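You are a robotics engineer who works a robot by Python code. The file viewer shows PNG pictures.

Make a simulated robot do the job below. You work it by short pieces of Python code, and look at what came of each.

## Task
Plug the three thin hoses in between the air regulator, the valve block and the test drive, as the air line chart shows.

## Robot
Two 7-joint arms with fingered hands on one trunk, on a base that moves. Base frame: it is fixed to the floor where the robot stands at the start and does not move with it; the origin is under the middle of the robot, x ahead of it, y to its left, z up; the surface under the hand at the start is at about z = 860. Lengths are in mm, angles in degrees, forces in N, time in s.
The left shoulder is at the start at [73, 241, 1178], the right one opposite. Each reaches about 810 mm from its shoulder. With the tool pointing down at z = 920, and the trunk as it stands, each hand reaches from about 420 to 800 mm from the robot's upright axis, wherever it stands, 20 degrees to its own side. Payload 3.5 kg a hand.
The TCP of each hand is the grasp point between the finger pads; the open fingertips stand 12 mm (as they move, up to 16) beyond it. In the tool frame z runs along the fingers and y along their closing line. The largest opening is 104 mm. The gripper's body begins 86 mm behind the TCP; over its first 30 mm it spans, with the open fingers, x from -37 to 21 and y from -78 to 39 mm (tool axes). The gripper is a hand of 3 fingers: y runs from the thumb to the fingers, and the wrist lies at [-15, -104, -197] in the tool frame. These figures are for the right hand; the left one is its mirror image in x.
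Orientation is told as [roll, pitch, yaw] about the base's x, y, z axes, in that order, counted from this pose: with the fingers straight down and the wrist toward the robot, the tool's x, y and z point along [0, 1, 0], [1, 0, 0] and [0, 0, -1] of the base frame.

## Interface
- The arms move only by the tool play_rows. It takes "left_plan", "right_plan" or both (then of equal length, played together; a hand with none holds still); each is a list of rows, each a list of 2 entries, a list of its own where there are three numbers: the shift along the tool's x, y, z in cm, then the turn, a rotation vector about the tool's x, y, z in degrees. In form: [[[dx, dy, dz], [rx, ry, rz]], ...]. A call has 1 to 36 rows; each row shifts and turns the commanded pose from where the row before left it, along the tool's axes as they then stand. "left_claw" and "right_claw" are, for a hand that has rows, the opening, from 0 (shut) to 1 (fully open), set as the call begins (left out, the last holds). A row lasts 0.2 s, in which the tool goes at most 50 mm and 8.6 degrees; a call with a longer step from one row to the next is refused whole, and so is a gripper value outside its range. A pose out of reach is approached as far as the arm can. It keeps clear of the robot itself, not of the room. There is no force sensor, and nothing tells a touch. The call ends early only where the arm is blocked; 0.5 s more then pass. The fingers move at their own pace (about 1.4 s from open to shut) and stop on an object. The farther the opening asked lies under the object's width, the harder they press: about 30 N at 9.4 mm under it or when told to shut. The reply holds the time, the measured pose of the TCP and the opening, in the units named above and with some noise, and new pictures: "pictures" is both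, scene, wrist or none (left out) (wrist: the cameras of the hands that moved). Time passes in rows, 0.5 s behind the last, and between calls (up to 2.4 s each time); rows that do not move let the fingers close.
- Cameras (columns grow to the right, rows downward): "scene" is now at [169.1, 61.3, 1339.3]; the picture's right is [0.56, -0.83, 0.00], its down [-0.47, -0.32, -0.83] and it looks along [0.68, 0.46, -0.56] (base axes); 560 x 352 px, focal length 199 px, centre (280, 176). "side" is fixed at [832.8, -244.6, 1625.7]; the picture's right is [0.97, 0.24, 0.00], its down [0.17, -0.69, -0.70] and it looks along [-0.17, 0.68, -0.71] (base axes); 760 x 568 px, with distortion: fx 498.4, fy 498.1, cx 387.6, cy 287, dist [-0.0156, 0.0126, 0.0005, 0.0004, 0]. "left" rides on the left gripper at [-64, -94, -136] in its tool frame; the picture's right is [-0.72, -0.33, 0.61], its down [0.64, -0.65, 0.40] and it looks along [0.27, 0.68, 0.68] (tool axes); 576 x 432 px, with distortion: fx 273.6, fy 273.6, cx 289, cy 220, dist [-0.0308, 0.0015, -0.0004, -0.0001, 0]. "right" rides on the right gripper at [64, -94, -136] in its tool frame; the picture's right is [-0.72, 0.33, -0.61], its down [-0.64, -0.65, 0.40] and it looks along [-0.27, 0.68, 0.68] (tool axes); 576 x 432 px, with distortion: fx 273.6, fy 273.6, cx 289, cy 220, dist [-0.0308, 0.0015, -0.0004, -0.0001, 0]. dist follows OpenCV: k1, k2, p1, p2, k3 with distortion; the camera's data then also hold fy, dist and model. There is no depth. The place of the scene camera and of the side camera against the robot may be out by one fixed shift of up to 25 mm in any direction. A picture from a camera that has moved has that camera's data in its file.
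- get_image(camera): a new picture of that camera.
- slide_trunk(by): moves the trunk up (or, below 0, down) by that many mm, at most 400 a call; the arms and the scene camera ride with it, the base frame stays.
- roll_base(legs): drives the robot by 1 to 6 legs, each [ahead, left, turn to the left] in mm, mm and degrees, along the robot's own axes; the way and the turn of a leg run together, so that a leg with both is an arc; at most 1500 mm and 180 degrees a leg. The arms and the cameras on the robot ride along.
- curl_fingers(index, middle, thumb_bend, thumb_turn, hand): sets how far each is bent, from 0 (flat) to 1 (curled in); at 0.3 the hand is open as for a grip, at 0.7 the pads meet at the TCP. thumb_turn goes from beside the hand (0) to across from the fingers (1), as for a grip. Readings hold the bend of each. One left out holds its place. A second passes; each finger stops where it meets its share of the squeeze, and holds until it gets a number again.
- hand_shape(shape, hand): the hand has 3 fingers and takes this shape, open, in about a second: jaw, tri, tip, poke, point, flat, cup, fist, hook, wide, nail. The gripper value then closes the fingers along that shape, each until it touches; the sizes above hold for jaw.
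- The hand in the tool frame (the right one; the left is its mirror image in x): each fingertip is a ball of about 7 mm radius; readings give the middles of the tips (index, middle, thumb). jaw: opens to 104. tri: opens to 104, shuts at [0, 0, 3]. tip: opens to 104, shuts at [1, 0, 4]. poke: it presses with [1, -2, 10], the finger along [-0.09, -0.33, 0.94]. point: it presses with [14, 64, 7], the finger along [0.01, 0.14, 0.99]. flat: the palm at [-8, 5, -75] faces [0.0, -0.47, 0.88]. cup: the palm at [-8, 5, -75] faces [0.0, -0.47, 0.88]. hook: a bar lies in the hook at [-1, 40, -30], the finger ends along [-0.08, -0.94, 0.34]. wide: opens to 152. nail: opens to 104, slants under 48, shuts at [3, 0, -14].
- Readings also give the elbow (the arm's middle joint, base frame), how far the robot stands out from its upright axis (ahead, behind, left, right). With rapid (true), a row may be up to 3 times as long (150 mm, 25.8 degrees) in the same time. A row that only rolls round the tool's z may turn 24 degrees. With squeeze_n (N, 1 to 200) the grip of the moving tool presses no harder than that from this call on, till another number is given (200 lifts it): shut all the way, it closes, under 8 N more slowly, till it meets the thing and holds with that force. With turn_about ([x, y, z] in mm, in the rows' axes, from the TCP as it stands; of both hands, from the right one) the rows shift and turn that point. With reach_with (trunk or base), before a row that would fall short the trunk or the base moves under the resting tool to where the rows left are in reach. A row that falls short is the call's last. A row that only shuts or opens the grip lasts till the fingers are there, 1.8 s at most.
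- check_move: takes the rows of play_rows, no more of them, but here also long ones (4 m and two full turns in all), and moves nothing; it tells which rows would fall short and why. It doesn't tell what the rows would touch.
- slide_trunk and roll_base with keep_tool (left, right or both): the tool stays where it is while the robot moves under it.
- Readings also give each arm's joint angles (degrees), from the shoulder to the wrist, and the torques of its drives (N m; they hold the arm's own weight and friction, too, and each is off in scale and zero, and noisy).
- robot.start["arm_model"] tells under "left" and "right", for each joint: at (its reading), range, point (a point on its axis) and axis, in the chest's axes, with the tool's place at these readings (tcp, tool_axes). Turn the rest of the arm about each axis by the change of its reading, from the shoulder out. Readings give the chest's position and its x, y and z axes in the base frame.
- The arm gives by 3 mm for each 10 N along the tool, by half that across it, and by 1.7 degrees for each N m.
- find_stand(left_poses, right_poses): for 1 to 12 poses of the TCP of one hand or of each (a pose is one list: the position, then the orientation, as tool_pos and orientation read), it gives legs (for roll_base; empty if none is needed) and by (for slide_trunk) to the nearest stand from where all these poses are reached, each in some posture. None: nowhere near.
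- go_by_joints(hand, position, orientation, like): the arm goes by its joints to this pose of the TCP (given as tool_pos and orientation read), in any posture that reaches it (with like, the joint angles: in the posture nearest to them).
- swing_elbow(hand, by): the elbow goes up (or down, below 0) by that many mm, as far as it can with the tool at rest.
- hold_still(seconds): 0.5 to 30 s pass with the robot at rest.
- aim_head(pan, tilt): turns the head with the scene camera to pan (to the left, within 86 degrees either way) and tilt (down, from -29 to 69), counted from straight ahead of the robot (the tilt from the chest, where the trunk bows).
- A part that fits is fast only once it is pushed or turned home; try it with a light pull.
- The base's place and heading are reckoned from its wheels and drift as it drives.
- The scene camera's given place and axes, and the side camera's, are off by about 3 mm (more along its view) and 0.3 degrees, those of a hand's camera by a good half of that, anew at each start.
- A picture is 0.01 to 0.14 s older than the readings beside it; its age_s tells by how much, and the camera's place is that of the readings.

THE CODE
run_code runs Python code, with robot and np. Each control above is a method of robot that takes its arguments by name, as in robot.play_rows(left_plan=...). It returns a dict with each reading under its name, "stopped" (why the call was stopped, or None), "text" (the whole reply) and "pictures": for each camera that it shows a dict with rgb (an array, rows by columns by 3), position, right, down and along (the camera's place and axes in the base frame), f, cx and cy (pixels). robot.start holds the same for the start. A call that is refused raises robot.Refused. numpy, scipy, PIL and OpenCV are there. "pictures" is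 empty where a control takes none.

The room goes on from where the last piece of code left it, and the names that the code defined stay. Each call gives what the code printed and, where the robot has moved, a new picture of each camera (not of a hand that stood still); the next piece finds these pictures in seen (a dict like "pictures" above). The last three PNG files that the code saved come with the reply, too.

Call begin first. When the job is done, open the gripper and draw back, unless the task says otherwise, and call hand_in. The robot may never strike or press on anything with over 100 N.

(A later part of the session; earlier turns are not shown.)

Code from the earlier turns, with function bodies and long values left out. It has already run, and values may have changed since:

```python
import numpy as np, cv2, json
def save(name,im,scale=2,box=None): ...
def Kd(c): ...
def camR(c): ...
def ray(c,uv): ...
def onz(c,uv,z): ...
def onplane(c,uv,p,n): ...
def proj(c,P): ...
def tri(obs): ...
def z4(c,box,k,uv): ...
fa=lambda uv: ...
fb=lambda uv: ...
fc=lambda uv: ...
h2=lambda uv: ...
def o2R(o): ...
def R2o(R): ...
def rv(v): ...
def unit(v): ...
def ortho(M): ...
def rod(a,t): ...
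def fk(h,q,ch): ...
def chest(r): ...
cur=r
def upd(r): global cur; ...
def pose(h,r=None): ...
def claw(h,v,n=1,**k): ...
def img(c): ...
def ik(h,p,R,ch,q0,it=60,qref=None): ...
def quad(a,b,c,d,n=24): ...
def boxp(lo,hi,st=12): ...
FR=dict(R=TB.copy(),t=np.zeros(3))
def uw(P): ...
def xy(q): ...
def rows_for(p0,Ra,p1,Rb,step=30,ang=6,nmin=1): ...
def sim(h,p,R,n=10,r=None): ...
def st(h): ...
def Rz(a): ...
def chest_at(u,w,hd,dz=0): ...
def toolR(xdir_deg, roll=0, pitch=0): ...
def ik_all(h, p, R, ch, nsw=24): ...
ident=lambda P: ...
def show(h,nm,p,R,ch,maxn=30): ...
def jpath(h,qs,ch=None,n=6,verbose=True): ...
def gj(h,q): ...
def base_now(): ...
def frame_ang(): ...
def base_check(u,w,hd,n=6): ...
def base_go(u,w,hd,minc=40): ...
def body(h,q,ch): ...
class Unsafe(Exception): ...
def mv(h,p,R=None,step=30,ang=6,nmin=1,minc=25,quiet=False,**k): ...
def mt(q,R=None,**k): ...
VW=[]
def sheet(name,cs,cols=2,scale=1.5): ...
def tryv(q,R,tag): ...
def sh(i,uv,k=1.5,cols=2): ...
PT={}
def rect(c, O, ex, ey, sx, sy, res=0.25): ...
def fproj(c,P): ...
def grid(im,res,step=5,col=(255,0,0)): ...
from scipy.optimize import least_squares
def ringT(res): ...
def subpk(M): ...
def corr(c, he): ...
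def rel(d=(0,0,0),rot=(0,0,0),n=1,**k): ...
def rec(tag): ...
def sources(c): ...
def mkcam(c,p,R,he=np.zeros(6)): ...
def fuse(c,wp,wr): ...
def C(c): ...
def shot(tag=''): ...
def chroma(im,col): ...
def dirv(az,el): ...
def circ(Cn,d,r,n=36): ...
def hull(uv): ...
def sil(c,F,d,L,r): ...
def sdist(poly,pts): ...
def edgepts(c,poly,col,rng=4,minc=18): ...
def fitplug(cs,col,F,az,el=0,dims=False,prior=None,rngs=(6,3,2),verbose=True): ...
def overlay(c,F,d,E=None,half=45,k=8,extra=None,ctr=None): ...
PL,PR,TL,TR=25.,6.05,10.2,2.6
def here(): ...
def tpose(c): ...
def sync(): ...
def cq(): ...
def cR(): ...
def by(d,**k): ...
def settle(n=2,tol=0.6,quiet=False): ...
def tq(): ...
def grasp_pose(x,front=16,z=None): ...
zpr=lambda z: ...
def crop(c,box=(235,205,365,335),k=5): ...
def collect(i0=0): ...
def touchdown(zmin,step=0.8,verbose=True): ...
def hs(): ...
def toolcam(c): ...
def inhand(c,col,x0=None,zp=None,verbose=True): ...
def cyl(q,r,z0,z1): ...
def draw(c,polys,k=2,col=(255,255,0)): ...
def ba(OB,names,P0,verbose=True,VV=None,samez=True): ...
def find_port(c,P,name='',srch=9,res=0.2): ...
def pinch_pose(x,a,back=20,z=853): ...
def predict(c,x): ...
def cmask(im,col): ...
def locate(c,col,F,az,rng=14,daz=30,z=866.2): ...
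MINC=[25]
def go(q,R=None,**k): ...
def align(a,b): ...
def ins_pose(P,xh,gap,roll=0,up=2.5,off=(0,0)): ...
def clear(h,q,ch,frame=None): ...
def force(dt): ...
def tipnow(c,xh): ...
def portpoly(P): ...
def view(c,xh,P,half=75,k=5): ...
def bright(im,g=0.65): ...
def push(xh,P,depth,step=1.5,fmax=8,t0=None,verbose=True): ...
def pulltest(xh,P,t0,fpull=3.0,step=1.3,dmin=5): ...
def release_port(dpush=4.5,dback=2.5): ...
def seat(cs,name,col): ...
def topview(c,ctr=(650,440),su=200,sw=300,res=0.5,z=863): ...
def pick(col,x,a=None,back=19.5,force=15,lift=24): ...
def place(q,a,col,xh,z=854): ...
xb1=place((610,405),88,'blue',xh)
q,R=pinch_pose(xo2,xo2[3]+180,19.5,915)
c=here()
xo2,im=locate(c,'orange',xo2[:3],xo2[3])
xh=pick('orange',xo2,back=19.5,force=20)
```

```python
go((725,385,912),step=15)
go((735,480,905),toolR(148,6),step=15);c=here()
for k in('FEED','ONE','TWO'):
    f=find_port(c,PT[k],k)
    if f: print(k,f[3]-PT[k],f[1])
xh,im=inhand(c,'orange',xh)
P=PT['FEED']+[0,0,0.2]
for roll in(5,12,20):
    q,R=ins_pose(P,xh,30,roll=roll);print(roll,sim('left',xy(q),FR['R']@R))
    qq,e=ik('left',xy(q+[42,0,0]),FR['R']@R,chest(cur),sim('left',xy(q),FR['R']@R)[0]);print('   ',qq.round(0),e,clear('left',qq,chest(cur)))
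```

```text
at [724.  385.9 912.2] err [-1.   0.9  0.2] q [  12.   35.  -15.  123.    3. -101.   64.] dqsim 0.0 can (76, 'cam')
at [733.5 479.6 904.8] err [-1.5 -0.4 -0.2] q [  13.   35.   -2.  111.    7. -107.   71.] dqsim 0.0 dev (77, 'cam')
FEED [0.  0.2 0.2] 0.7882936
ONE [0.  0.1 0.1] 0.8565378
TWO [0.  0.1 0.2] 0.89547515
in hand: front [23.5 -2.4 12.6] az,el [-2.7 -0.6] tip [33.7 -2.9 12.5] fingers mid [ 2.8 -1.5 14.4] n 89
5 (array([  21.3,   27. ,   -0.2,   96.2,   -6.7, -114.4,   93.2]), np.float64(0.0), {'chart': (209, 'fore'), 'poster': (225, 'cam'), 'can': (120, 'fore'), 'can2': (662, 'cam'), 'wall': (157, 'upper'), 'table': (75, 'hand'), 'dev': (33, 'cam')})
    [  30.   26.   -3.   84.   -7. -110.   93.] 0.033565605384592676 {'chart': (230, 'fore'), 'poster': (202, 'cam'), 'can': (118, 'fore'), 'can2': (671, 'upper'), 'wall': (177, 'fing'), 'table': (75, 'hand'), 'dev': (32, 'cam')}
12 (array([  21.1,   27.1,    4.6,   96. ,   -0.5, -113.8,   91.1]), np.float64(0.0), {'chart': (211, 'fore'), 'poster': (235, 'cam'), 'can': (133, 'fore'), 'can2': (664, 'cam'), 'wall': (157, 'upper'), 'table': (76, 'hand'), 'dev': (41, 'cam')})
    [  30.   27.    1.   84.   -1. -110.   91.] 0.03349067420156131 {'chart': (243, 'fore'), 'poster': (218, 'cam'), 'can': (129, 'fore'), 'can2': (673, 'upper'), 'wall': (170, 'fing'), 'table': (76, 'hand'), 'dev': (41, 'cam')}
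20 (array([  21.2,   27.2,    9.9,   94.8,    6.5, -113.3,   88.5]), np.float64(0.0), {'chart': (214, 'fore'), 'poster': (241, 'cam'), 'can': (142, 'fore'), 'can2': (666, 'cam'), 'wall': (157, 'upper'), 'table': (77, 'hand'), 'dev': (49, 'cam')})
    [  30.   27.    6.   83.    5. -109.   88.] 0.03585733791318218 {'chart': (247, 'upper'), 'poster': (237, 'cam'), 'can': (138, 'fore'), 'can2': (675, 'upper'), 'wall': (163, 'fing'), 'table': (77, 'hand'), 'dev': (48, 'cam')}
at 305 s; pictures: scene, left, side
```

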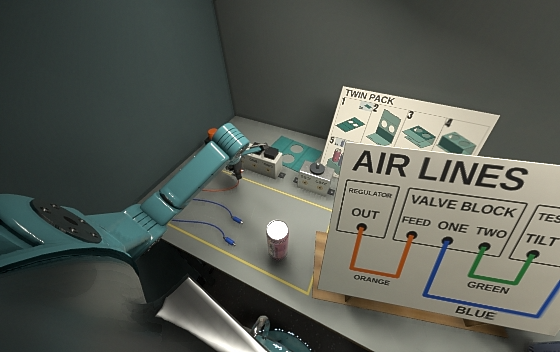

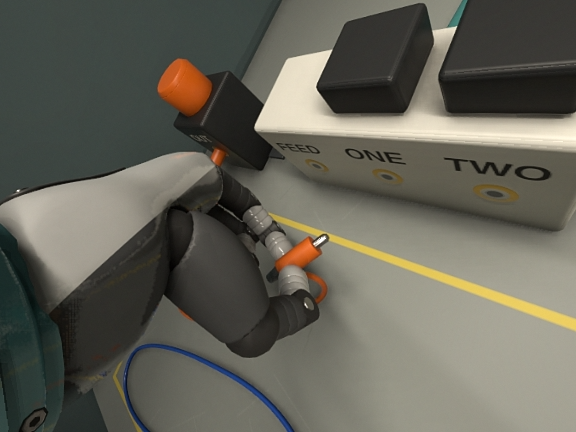

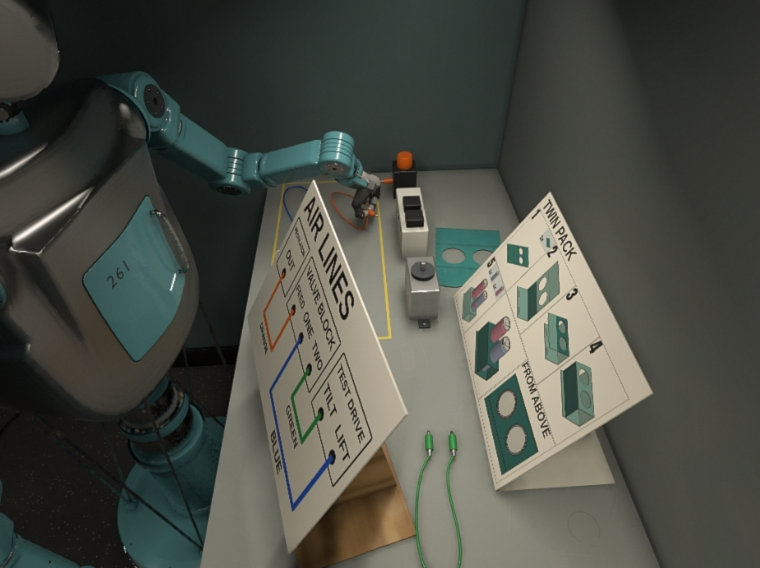

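```python
def elbow(d):
    upd(robot.swing_elbow(hand='left',by=d));sync();st('left')
elbow(60)
def approach(P,xh,col,roll,up=2.5,gaps=(30,6)):
    ims=[]
    for gap in gaps:
        q,R=ins_pose(P,xh,gap,roll=roll,up=up);go(q,R,step=10);c=settle(n=3,tol=0.4)
        x2,im=inhand(c,col,xh)
        if gap>20: xh=x2
        t,x=tipnow(c,xh);print('tip-port',t-P,x[3:]);ims.append(bright(view(c,xh,P),0.8))
    sheet('a.png',ims,len(ims),0.85);return xh
xh=approach(P,xh,'orange',10)
```

```text
left uwz [733.2 479.4 904.8] o [-0.1  5.8 75.7] q [  17.4   52.7  -18.4  110.8   23.1 -101.6   90.1] w 5.9 elb [ 442.8  565.8 1081.7]
    {'chart': (208, 'fore'), 'poster': (245, 'cam'), 'can': (159, 'fore'), 'can2': (658, 'cam'), 'wall': (94, 'upper'), 'table': (96, 'hand'), 'dev': (78, 'cam')}
at [748.1 506.  885.3] err [1.6 2.2 0.1] q [  23.   43.  -14.   96.   20. -112.  110.] dqsim 1.0 dev (40, 'cam')
settled, left [0.2 0.  0.1] [-0.1  0.1 -0.1]
in hand: front [21.9 -1.9 12.1] az,el [-1.4 -1.7] tip [32.1 -2.1 11.8] fingers mid [ 3.2 -1.5 14.4] n 94
tip-port [-31.8   0.5  -1. ] [1.1 1.3]
at [772.5 503.6 885.2] err [ 0.2 -0.3 -0.2] q [  27.   42.  -16.   91.   18. -108.  108.] dqsim 0.0 dev (40, 'cam')
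settled, left [-0.5  0.1  0.2] [ 0.   0.  -0.2]
in hand: front [21.4 -2.3 12. ] az,el [-2.7 -2.1] tip [31.6 -2.8 11.7] fingers mid [ 3.2 -1.5 14.4] n 86
tip-port [-5.5 -0.2 -0.2] [-0.2  2.5]
at 311 s; pictures: scene, left, side, a.png
```

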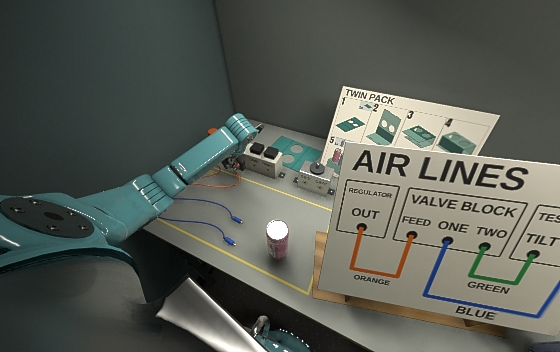

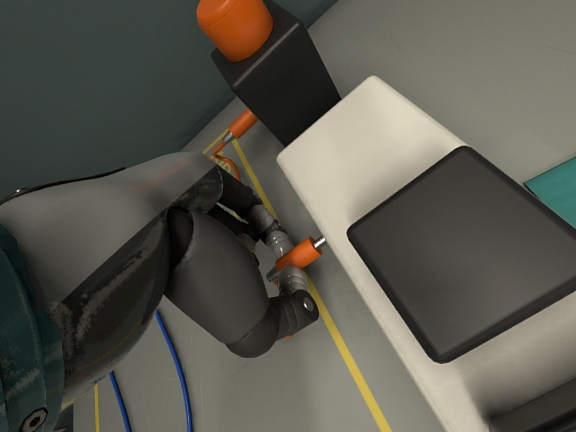

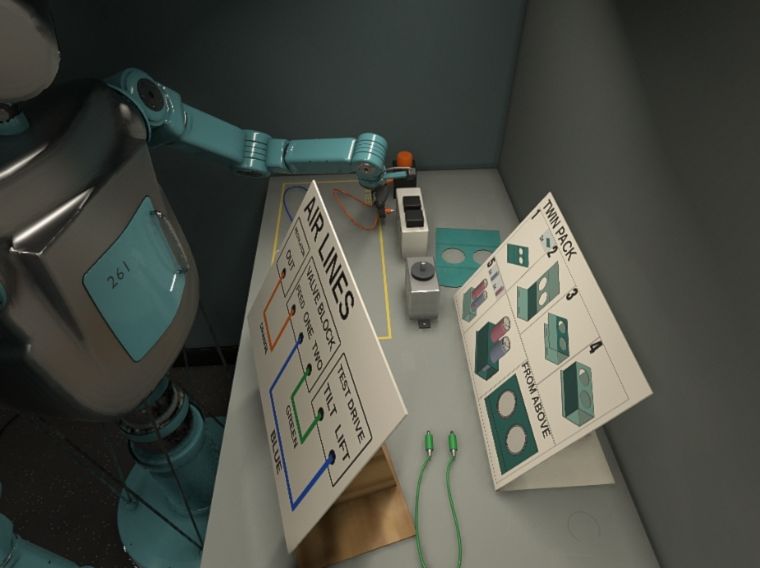

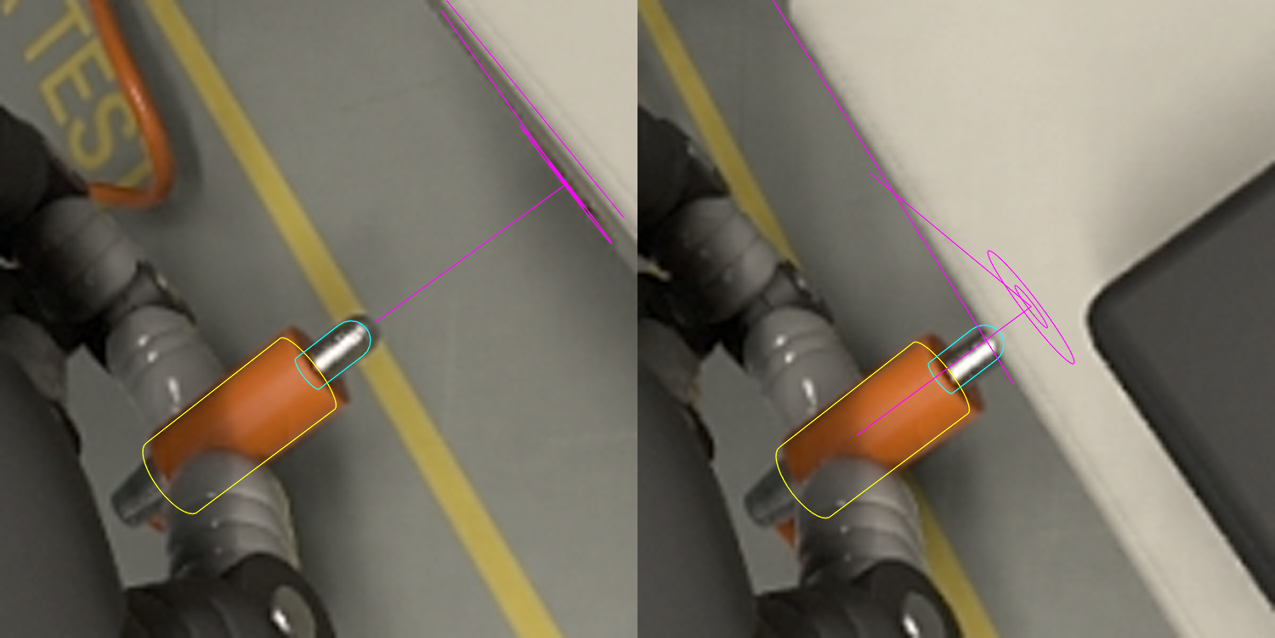

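```python
def chroma(im,col):
    im=im.astype(np.float32);R_,G_,B_=im[...,0],im[...,1],im[...,2]
    v={'blue':B_-R_+4,'orange':R_-G_,'green':G_-R_}[col]
    return 60*np.tanh(np.clip(v,0,None)/({'blue':B_,'orange':R_,'green':G_}[col]*0.35+22))
ims=[]
for c in[C(VW[-1])]+[C(v) for v in VW[-8:-1] if abs(uw(v['tp'])[0]-747)<3][-1:]+[C(v) for v in VW[-14:-1] if abs(uw(v['tp'])[0]-734)<3][:1]:
    x2,im=inhand(c,'orange',np.array([23.5,-2.4,12.6,-2.7,-0.6]));ims.append(bright(im,0.8))
sheet('a.png',ims,3,1)
```

```text
in hand: front [23.7 -2.2 12.9] az,el [-2.3 -0.9] tip [33.9 -2.6 12.7] fingers mid [ 3.2 -1.5 14.4] n 69
in hand: front [23.3 -1.5 12.8] az,el [-0.4 -0.8] tip [33.5 -1.6 12.7] fingers mid [ 3.2 -1.5 14.4] n 75
in hand: front [23.7 -2.4 13.2] az,el [-2.9 -0.6] tip [33.9 -2.9 13.1] fingers mid [ 2.8 -1.5 14.4] n 93
at 311 s; pictures: a.png
```

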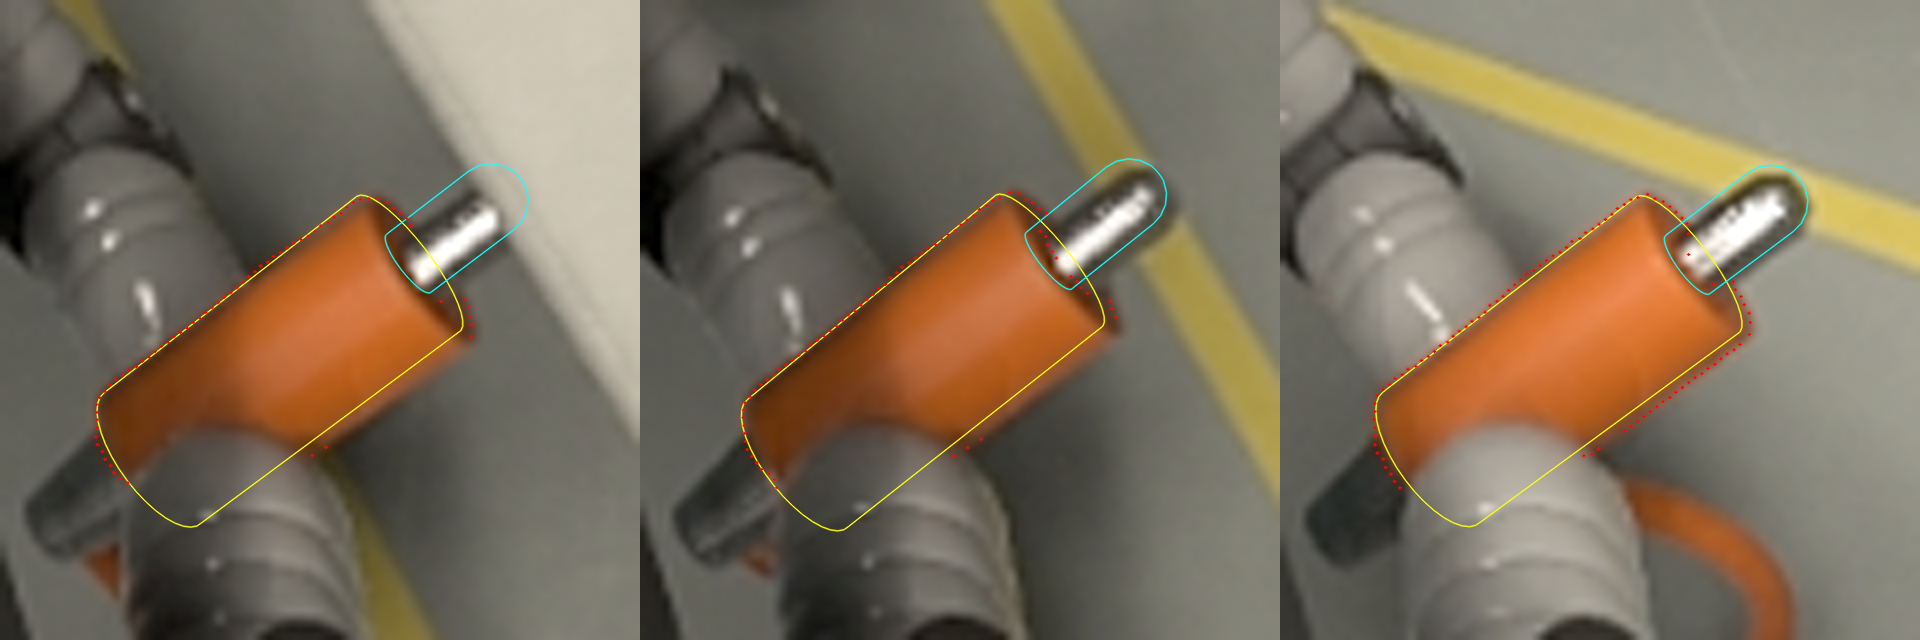

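```python
def chroma(im,col):
    im=im.astype(np.float32);R_,G_,B_=im[...,0],im[...,1],im[...,2]
    v={'blue':B_-R_+4,'orange':R_-G_,'green':G_-R_}[col]
    return 130*v/({'blue':B_,'orange':R_,'green':G_}[col]+45)
def fitplug(cs,col,F,az,el=0,dims=False,prior=None,rngs=(6,4,3,3),verbose=True):
    x=np.r_[F,az,el,PL,PR,0.4];x0=x.copy()
    for rng in rngs:
        E=[edgepts(c,sil(c,x[:3],dirv(x[3],x[4]),x[5],x[6]),col,rng+1,14) for c in cs]
        def res(x):
            o=[(sdist(sil(c,x[:3],dirv(x[3],x[4]),x[5],x[6]),e)-x[7])/0.5 for c,e in zip(cs,E) if len(e)]
            o=np.concatenate(o);o=np.sign(o)*np.sqrt(np.where(o<0,2*np.log1p(o*o/2),8*np.log1p(o*o/8)))
            pr=[(x[5:7]-x0[5:7])/(2 if dims else 0.01),(x[:5]-x0[:5])/30,[(x[7]-0.4)/0.15]]
            if prior: pr.append(prior(x))
            return np.concatenate([o]+pr)
        so=least_squares(res,x);x=so.x
    if verbose: print(col,'front',x[:3],'az,el',x[3:5],'L,r,d',np.array2string(x[5:],precision=2),'n',[len(e) for e in E],'rms',np.sqrt((so.fun**2).mean()).round(2))
    return x,E
ims=[];xs=[]
for c in[C(VW[-1])]+[C(v) for v in VW[-8:-1] if abs(uw(v['tp'])[0]-747)<3][-1:]+[C(v) for v in VW[-14:-1] if abs(uw(v['tp'])[0]-734)<3][:1]:
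    x2,im=inhand(c,'orange',np.array([23.5,-2.4,12.6,-2.7,-0.6]));ims.append(bright(im,0.8));xs.append(x2);print(x2[7])
sheet('a.png',ims,3,1)
```

```text
in hand: front [23.3 -2.3 11.8] az,el [-2.4 -1.8] tip [33.5 -2.8 11.5] fingers mid [ 3.2 -1.5 14.4] n 101
0.9194054341425846
in hand: front [23.3 -1.9 12. ] az,el [-1.1 -1.4] tip [33.4 -2.1 11.7] fingers mid [ 3.2 -1.5 14.4] n 102
0.8139123725439475
in hand: front [23.2 -2.  12.2] az,el [-1.7 -1.2] tip [33.4 -2.3 11.9] fingers mid [ 2.8 -1.5 14.4] n 100
0.7308942894274033
at 311 s; pictures: a.png
```

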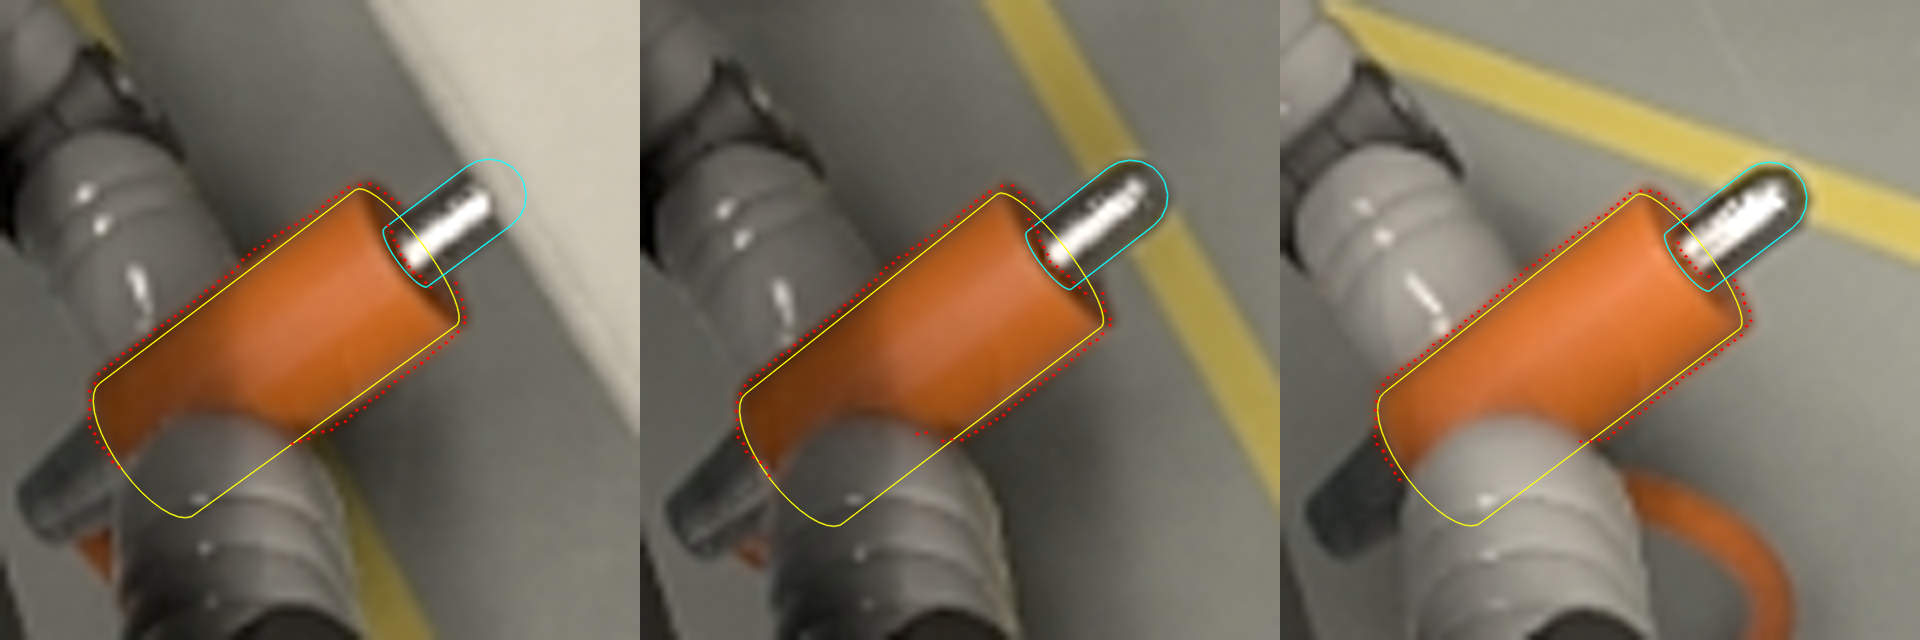

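```python
xh=np.array([23.3,-2.4,12.0,-2.5,-1.5,PL,PR,0.8])
q,R=ins_pose(P,xh,4.5,roll=10);go(q,R,step=5);c=settle(n=3,tol=0.4);print(tipnow(c,xh)[0]-P)
claw('left',0.0,n=2,squeeze_n=25)
t0,cs=push(xh,P,7,fmax=7)
sheet('a.png',[bright(crop(c,(255,215,345,305),5)) for c in cs[-8:]],4,1)
```

```text
at [772.2 504.  885. ] err [-0.1  0.1 -0.5] q [  28.   42.  -16.   90.   18. -109.  108.] dqsim 0.0 dev (40, 'cam')
settled, left [-0.5  0.1  0.6] [-0.1  0.1  0.1]
[-4.  -0.  -0.5]
cmd -3.0 tip [-3.6  0.9 -0.8] F [0. 0. 0.] dt [0. 0. 0. 0.] idx [ -3.9   8.6 -13.4] th [ -2.7 -12.5 -15.2]
cmd -1.5 tip [-2.6  0.  -0.9] F [-0.2 -0.1  0.3] dt [ 0.12  0.01 -0.02  0.  ] idx [ -3.9   8.6 -13.4] th [ -2.7 -12.5 -15.2]
cmd 0.0 tip [ 0.3 -0.7 -0.4] F [-0.1 -0.1  0.3] dt [ 0.18 -0.01 -0.01  0.  ] idx [ -3.9   8.6 -13.4] th [ -2.7 -12.5 -15.2]
cmd 1.5 tip [ 1.5 -0.3 -0.5] F [ 1.  -0.4  0.1] dt [ 0.36 -0.01  0.22  0.05] idx [ -3.9   8.6 -13.4] th [ -2.7 -12.5 -15.2]
cmd 3.0 tip [ 2.3 -0.2 -0.3] F [ 3.3  0.1 -0.3] dt [ 0.4  -0.2   0.67  0.09] idx [ -3.9   8.6 -13.4] th [ -2.7 -12.5 -15.2]
cmd 4.5 tip [ 2.8 -0.8 -0.1] F [ 2.9 -0.1  0.2] dt [ 0.42 -0.18  0.58  0.12] idx [ -3.9   8.6 -13.4] th [ -2.7 -12.5 -15.2]
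cmd 6.0 tip [ 3.6 -0.1 -0. ] F [ 4.3 -0.5  0.3] dt [ 0.68 -0.17  0.9   0.1 ] idx [ -3.9   8.6 -13.4] th [ -2.7 -12.5 -15.2]
cmd 7.0 tip [ 4.4  0.1 -1.3] F [ 5.5 -0.8  0.4] dt [ 0.9  -0.19  1.15  0.18] idx [ -3.9   8.6 -13.4] th [ -2.3 -12.  -15.1]
at 318 s; pictures: scene, left, side, a.png
```

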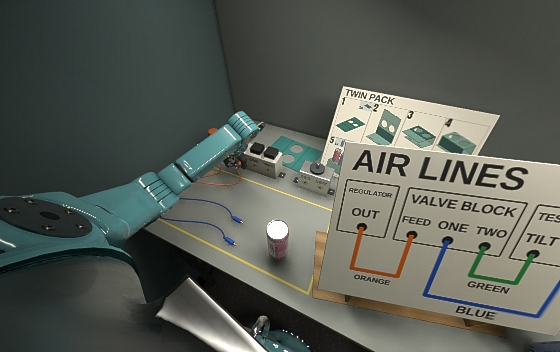

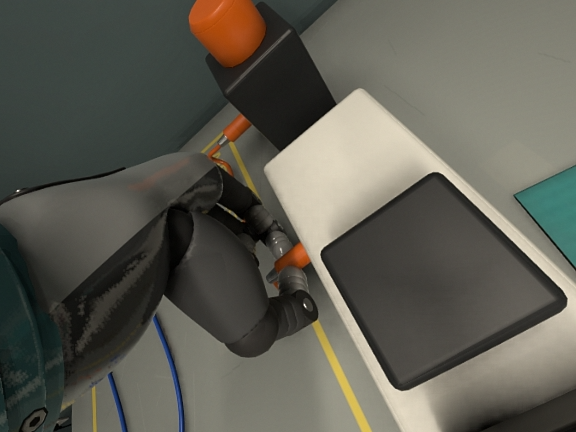

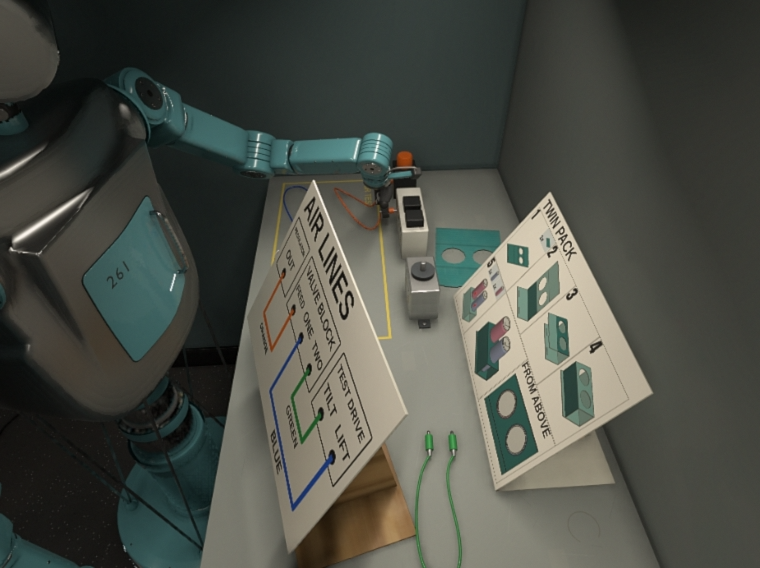

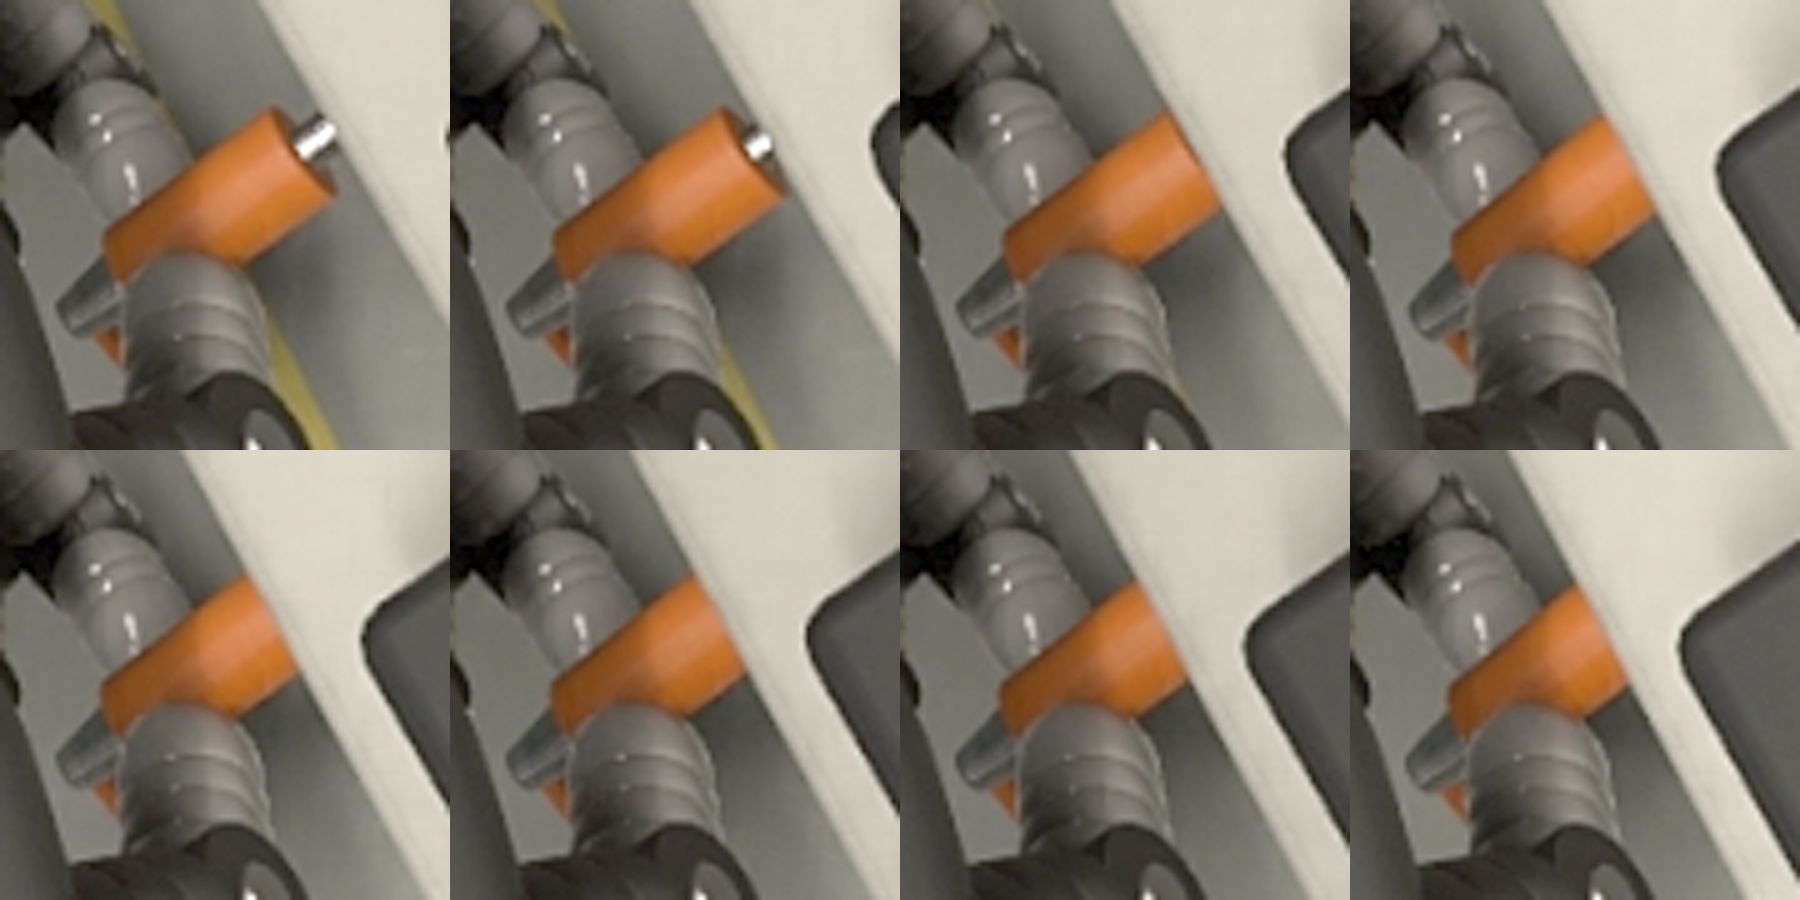

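```python
t0,cs=push(xh,P,19.5,step=1.3,fmax=18,t0=t0)
sheet('a.png',[bright(crop(c,(255,215,345,305),5)) for c in cs[-8:]],4,1)
```

```text
cmd 7.0 tip [ 4.4  0.1 -1.3] F [ 5.5 -0.8  0.4] dt [ 0.9  -0.19  1.15  0.18] idx [ -3.9   8.6 -13.4] th [ -2.3 -12.  -15.1]
cmd 8.3 tip [ 4.9  0.6 -1.1] F [ 6.1 -0.7 -0.1] dt [ 0.81 -0.17  1.29  0.13] idx [ -3.9   8.6 -13.4] th [ -2.3 -12.  -15.1]
cmd 9.6 tip [ 5.7  0.7 -0.8] F [ 8.3 -0.4  0.4] dt [ 1.06 -0.43  1.69  0.21] idx [ -3.9   8.6 -13.4] th [ -2.3 -12.  -15.1]
cmd 10.9 tip [ 6.4  0.6 -1.9] F [10.3 -0.4  0.5] dt [ 1.58 -0.53  2.11  0.28] idx [ -3.9   8.6 -13.4] th [ -2.3 -12.  -15.1]
cmd 12.2 tip [ 6.8  0.5 -0.5] F [12.3 -0.1 -0.6] dt [ 1.33 -0.6   2.51  0.31] idx [ -3.9   8.6 -13.4] th [ -2.3 -12.  -15.1]
cmd 13.5 tip [ 7.   1.2 -0.6] F [14.3 -0.5 -0.6] dt [ 1.61 -0.63  2.92  0.34] idx [ -3.9   8.6 -13.4] th [ -2.3 -12.  -15.1]
cmd 14.8 tip [10.   0.8 -0.4] F [10.6 -0.5 -0.2] dt [ 1.25 -0.46  2.17  0.26] idx [ -3.9   8.6 -13.4] th [ -2.3 -12.  -15.1]
cmd 16.1 tip [10.8  0.1 -0.2] F [11.1 -0.5 -0.8] dt [ 1.19 -0.43  2.27  0.28] idx [ -3.9   8.6 -13.4] th [ -2.3 -12.  -15.1]
cmd 17.4 tip [11.2  0.3 -0.2] F [13.7  1.  -1.3] dt [ 1.09 -0.8   2.73  0.36] idx [ -3.9   8.6 -13.4] th [ -2.3 -12.  -15.1]
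cmd 18.7 tip [11.3  1.1 -0.8] F [17.6  1.3 -2.1] dt [ 1.28 -0.98  3.48  0.47] idx [ -3.9   8.6 -13.4] th [ -2.3 -12.  -15.1]
cmd 19.5 tip [11.7  1.1 -0.7] F [18.1  1.3 -2. ] dt [ 1.36 -1.03  3.57  0.54] idx [ -3.9   8.6 -13.4] th [ -2.3 -12.  -15.1]
at 323 s; pictures: scene, left, side, a.png
```

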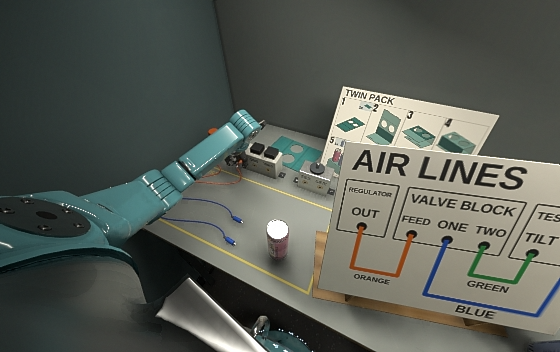

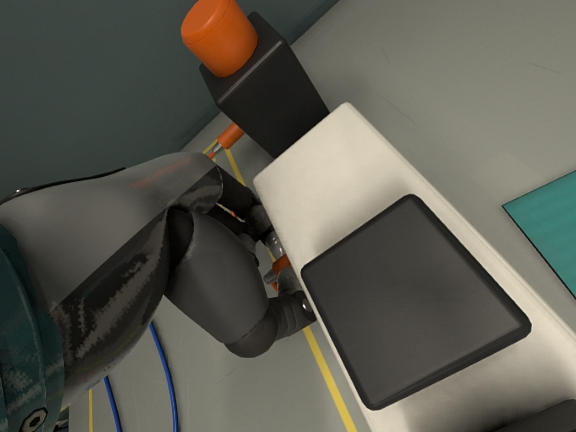

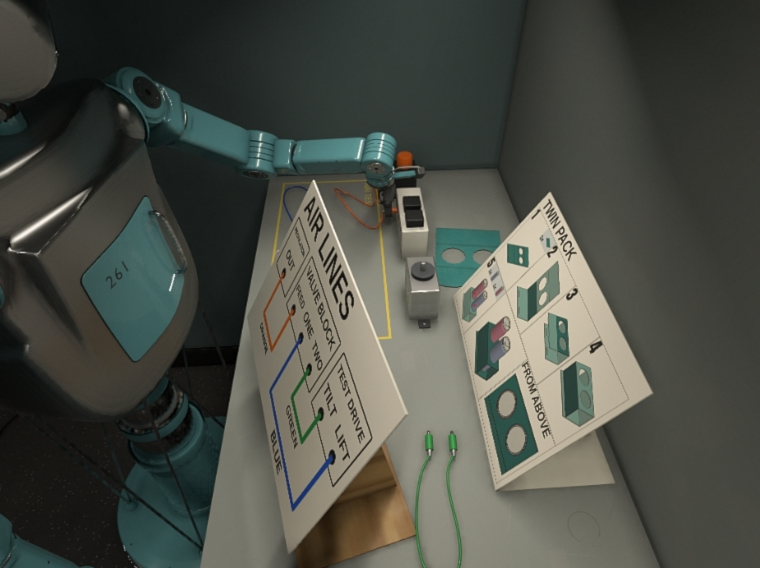

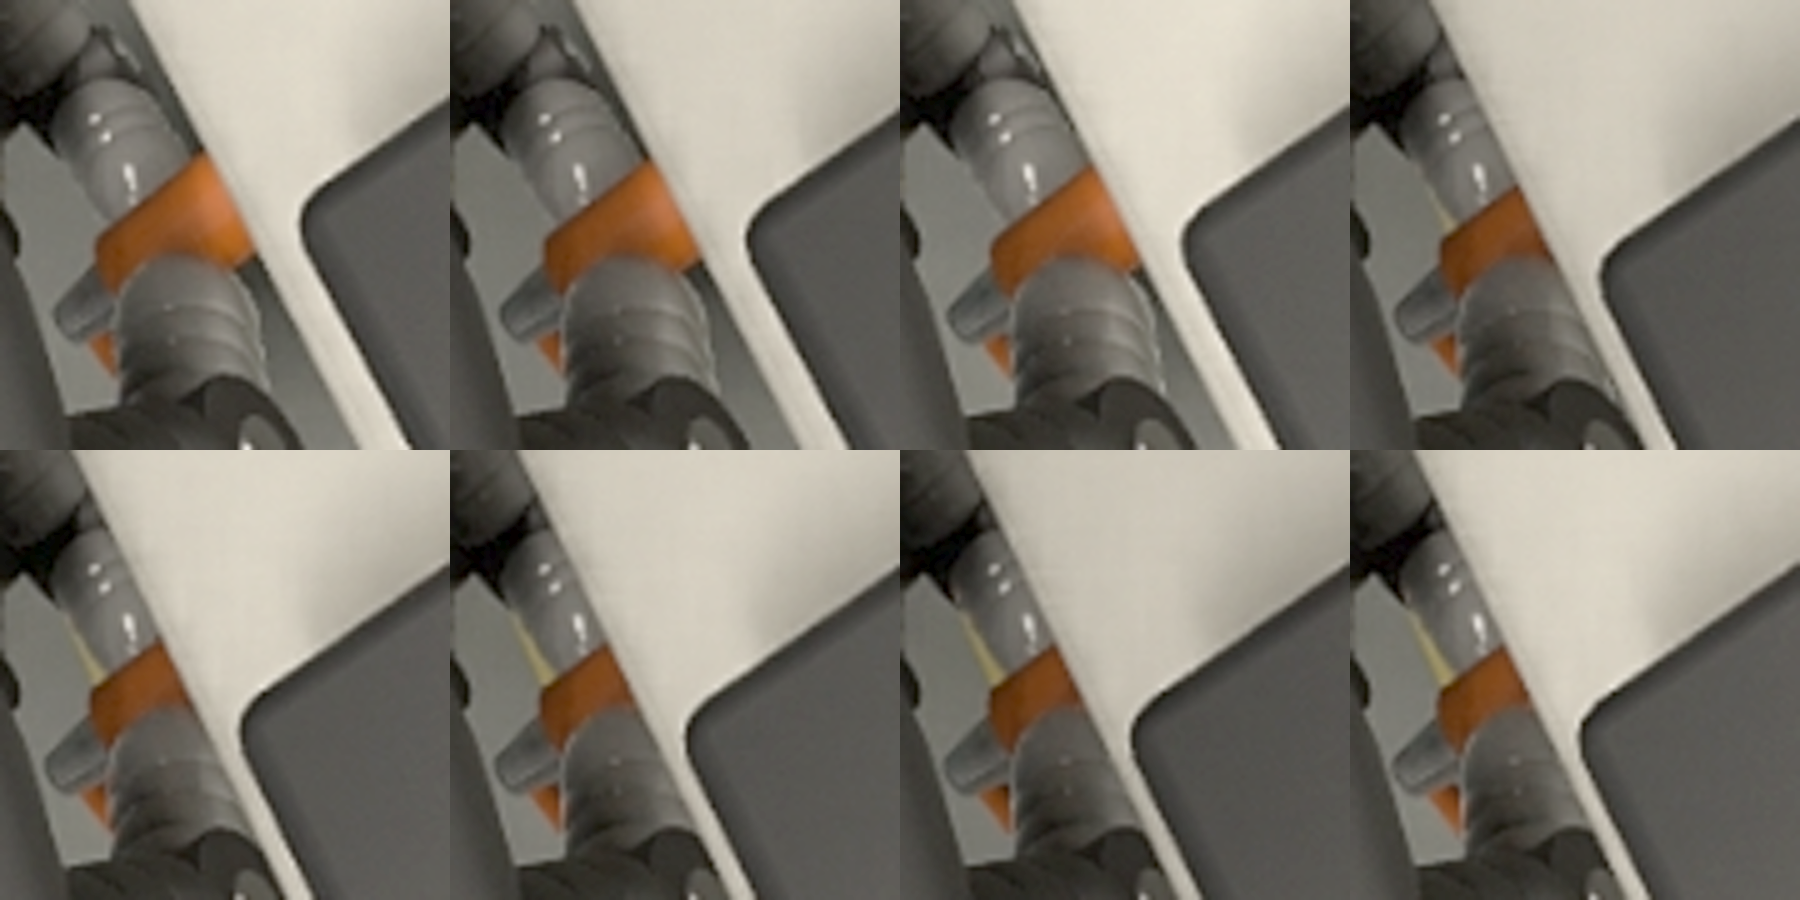

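```python
by((-5,0,0),step=2.5,quiet=True)
c=pulltest(xh,P,t0,2.5)
release_port(6,3.5)
go((735,480,935),toolR(140,5));c1=here()
go((740,450,935),toolR(115));c2=here()
sheet('a.png',seat([c1,c2],'FEED','orange')+seat([c1],'OUT','orange'),3,1)
```

```text
cmd 13.2 tip [11.3  0.6 -0.7] F [ 4.2 -0.6 -0.7]
cmd 11.9 tip [11.2  0.9  0.2] F [ 1.2 -0.5 -0.4]
cmd 10.6 tip [10.7  0.5  0.1] F [-1.9 -0.6 -0.1]
cmd 9.3 tip [9.6 0.4 0.1] F [-5.  -0.   0.3]
w 27.4 [[-2.9, 21.2, -13.1], [9.0, -4.1, -48.3], [-1.9, -22.1, -14.8]] [0.71, 0.94, 0.5, 1.0]
at [734.9 480.4 934.1] err [-0.1  0.4 -0.9] q [  17.   57.  -16.  115.   28. -100.   85.] dqsim 0.0 wall (79, 'upper')
at [739.6 449.1 935.4] err [-0.4 -0.9  0.4] q [ 12.  63. -18. 121.  27. -84.  71.] dqsim 1.0 wall (62, 'upper')
FEED orange front-port [ 0.8 -0.1  0.1] az,el [2.2 0.9] [89, 19]
OUT orange front-port [0.2 0.1 0. ] az,el [0.6 0. ] [20]
at 334 s; pictures: scene, left, side, a.png
```

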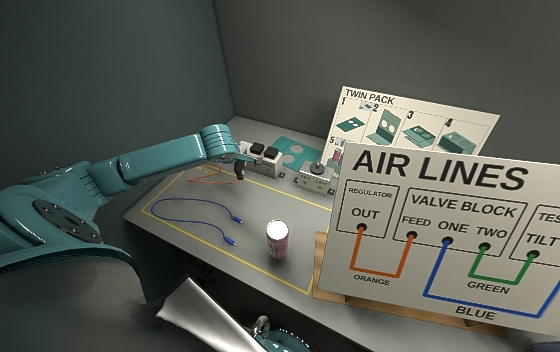

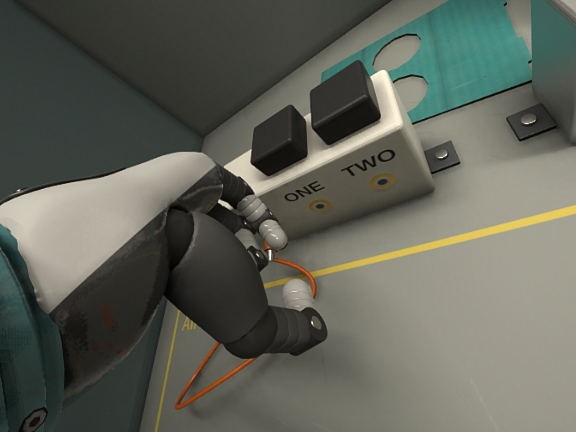

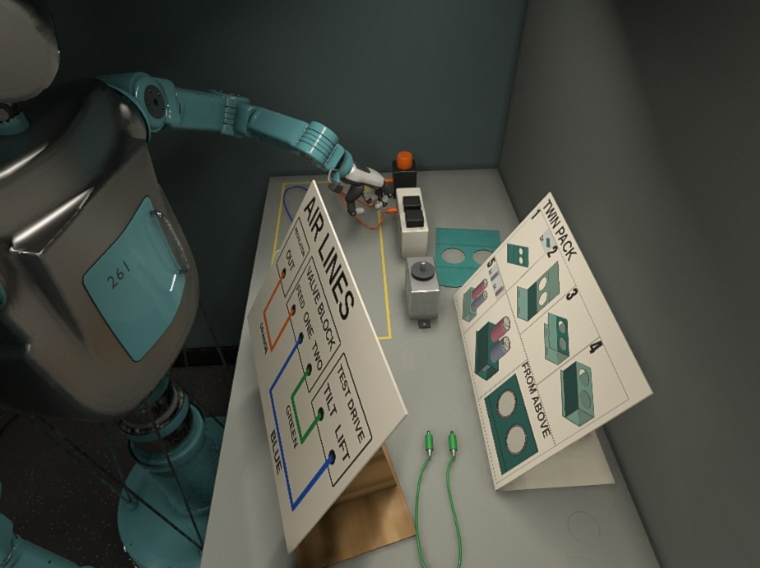

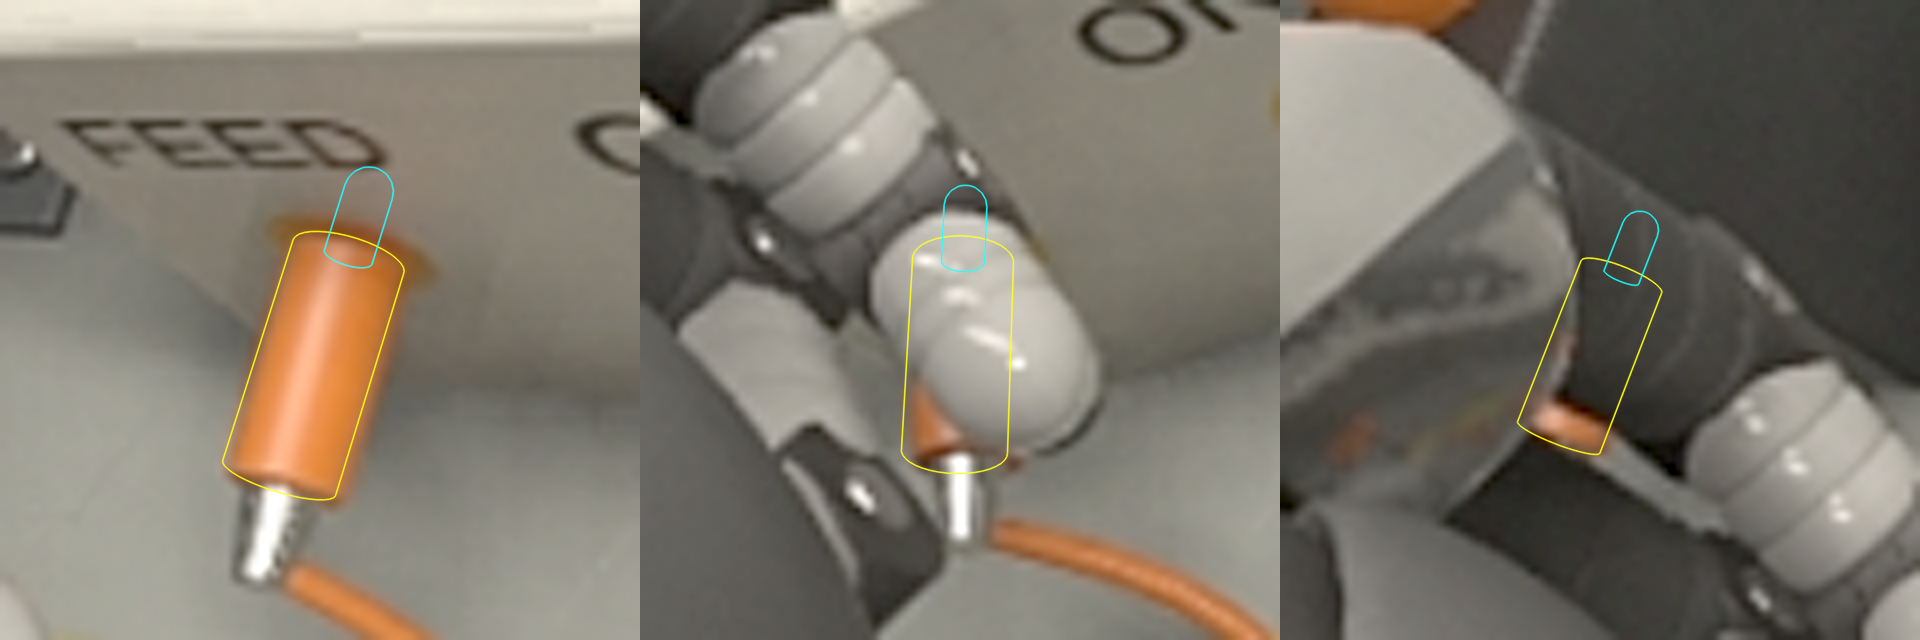

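```python
go((720,380,965),toolR(100));c1=here()
go((690,420,985),toolR(70,10));c2=here()
save('b.png',topview(img('scene')),1);sheet('a.png',[c1,c2],2,1.6)
```

```text
at [719.4 380.1 963.9] err [-0.6  0.1 -1.1] q [ 18.  60. -22. 130.  29. -88.  64.] dqsim 1.0 wall (73, 'upper')
Traceback (most recent call last):
  File "code70", line 3, in <module>
    go((690,420,985),toolR(70,10));c2=here()
    ~~^^^^^^^^^^^^^^^^^^^^^^^^^^^^
  File "code48", line 5, in go
    k.setdefault('minc',MINC[0]);return _go(q,R,**k)
                                        ~~~^^^^^^^^^
  File "code28", line 16, in go
    if e>3 or bad: raise Unsafe(f'ik {e} {bad} q={qq.round(0)}')
                   ^^^^^^^^^^^^^^^^^^^^^^^^^^^^^^^^^^^^^^^^^^^^^
Unsafe: ik 0.0 {'wall': (24, 'upper')} q=[  7.  84. -11. 125.  67. -62.  30.]
at 336 s; pictures: scene, left, side
```

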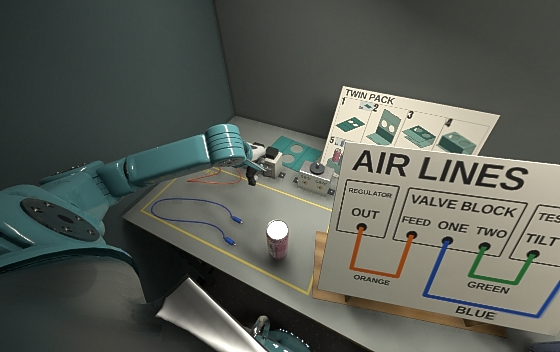

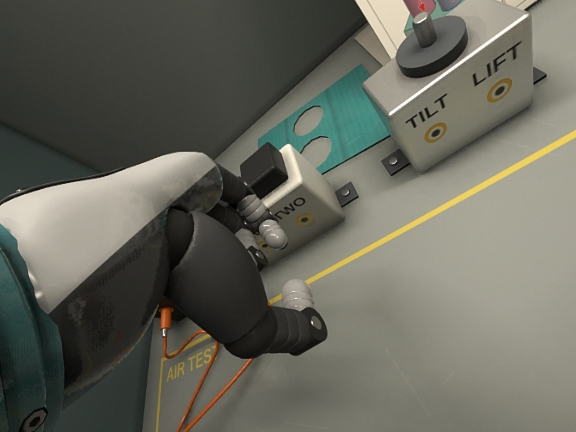

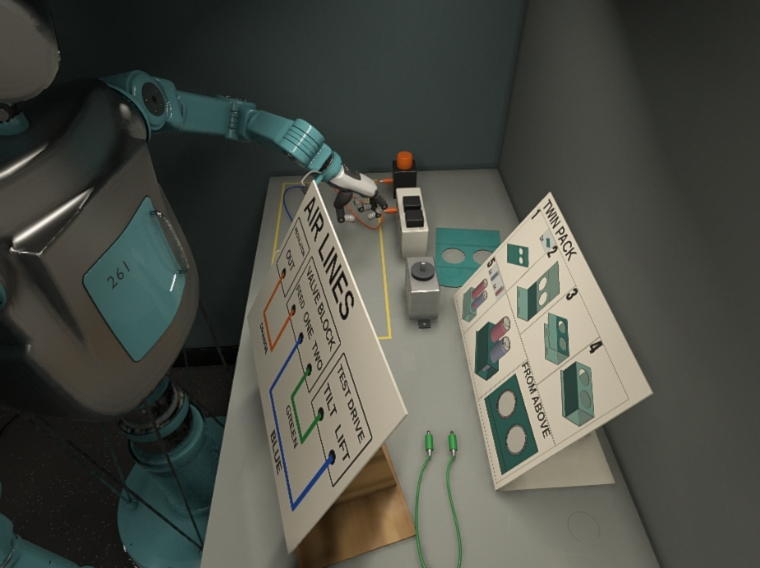

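```python
elbow(-70)
go((700,400,975),toolR(40,10));c2=here()
go((720,440,975),toolR(130,0));c3=here()
save('b.png',topview(img('scene')),1);sheet('a.png',[c2,c3],2,1.6)
```

```text
left uwz [719.4 380.4 964. ] o [-0.2 -0.1 27.8] q [ 11.   44.4  -7.4 130.3  22.6 -94.7  47.9] w 27.4 elb [ 424.1  545.  1047.1]
    {'chart': (118, 'cam'), 'poster': (248, 'fing'), 'can': (98, 'cam'), 'can2': (578, 'cam'), 'wall': (118, 'upper'), 'table': (115, 'upper'), 'dev': (186, 'cam')}
at [700.2 400.3 975.2] err [0.2 0.3 0.2] q [ 14.  61.  -4. 116.  72. -81. -14.] dqsim 1.0 wall (65, 'upper')
at [721.1 438.9 976.4] err [ 1.1 -1.1  1.4] q [  15.   45.   -7.  127.   15. -110.   67.] dqsim 2.0 wall (119, 'upper')
at 344 s; pictures: scene, left, side, b.png, a.png
```

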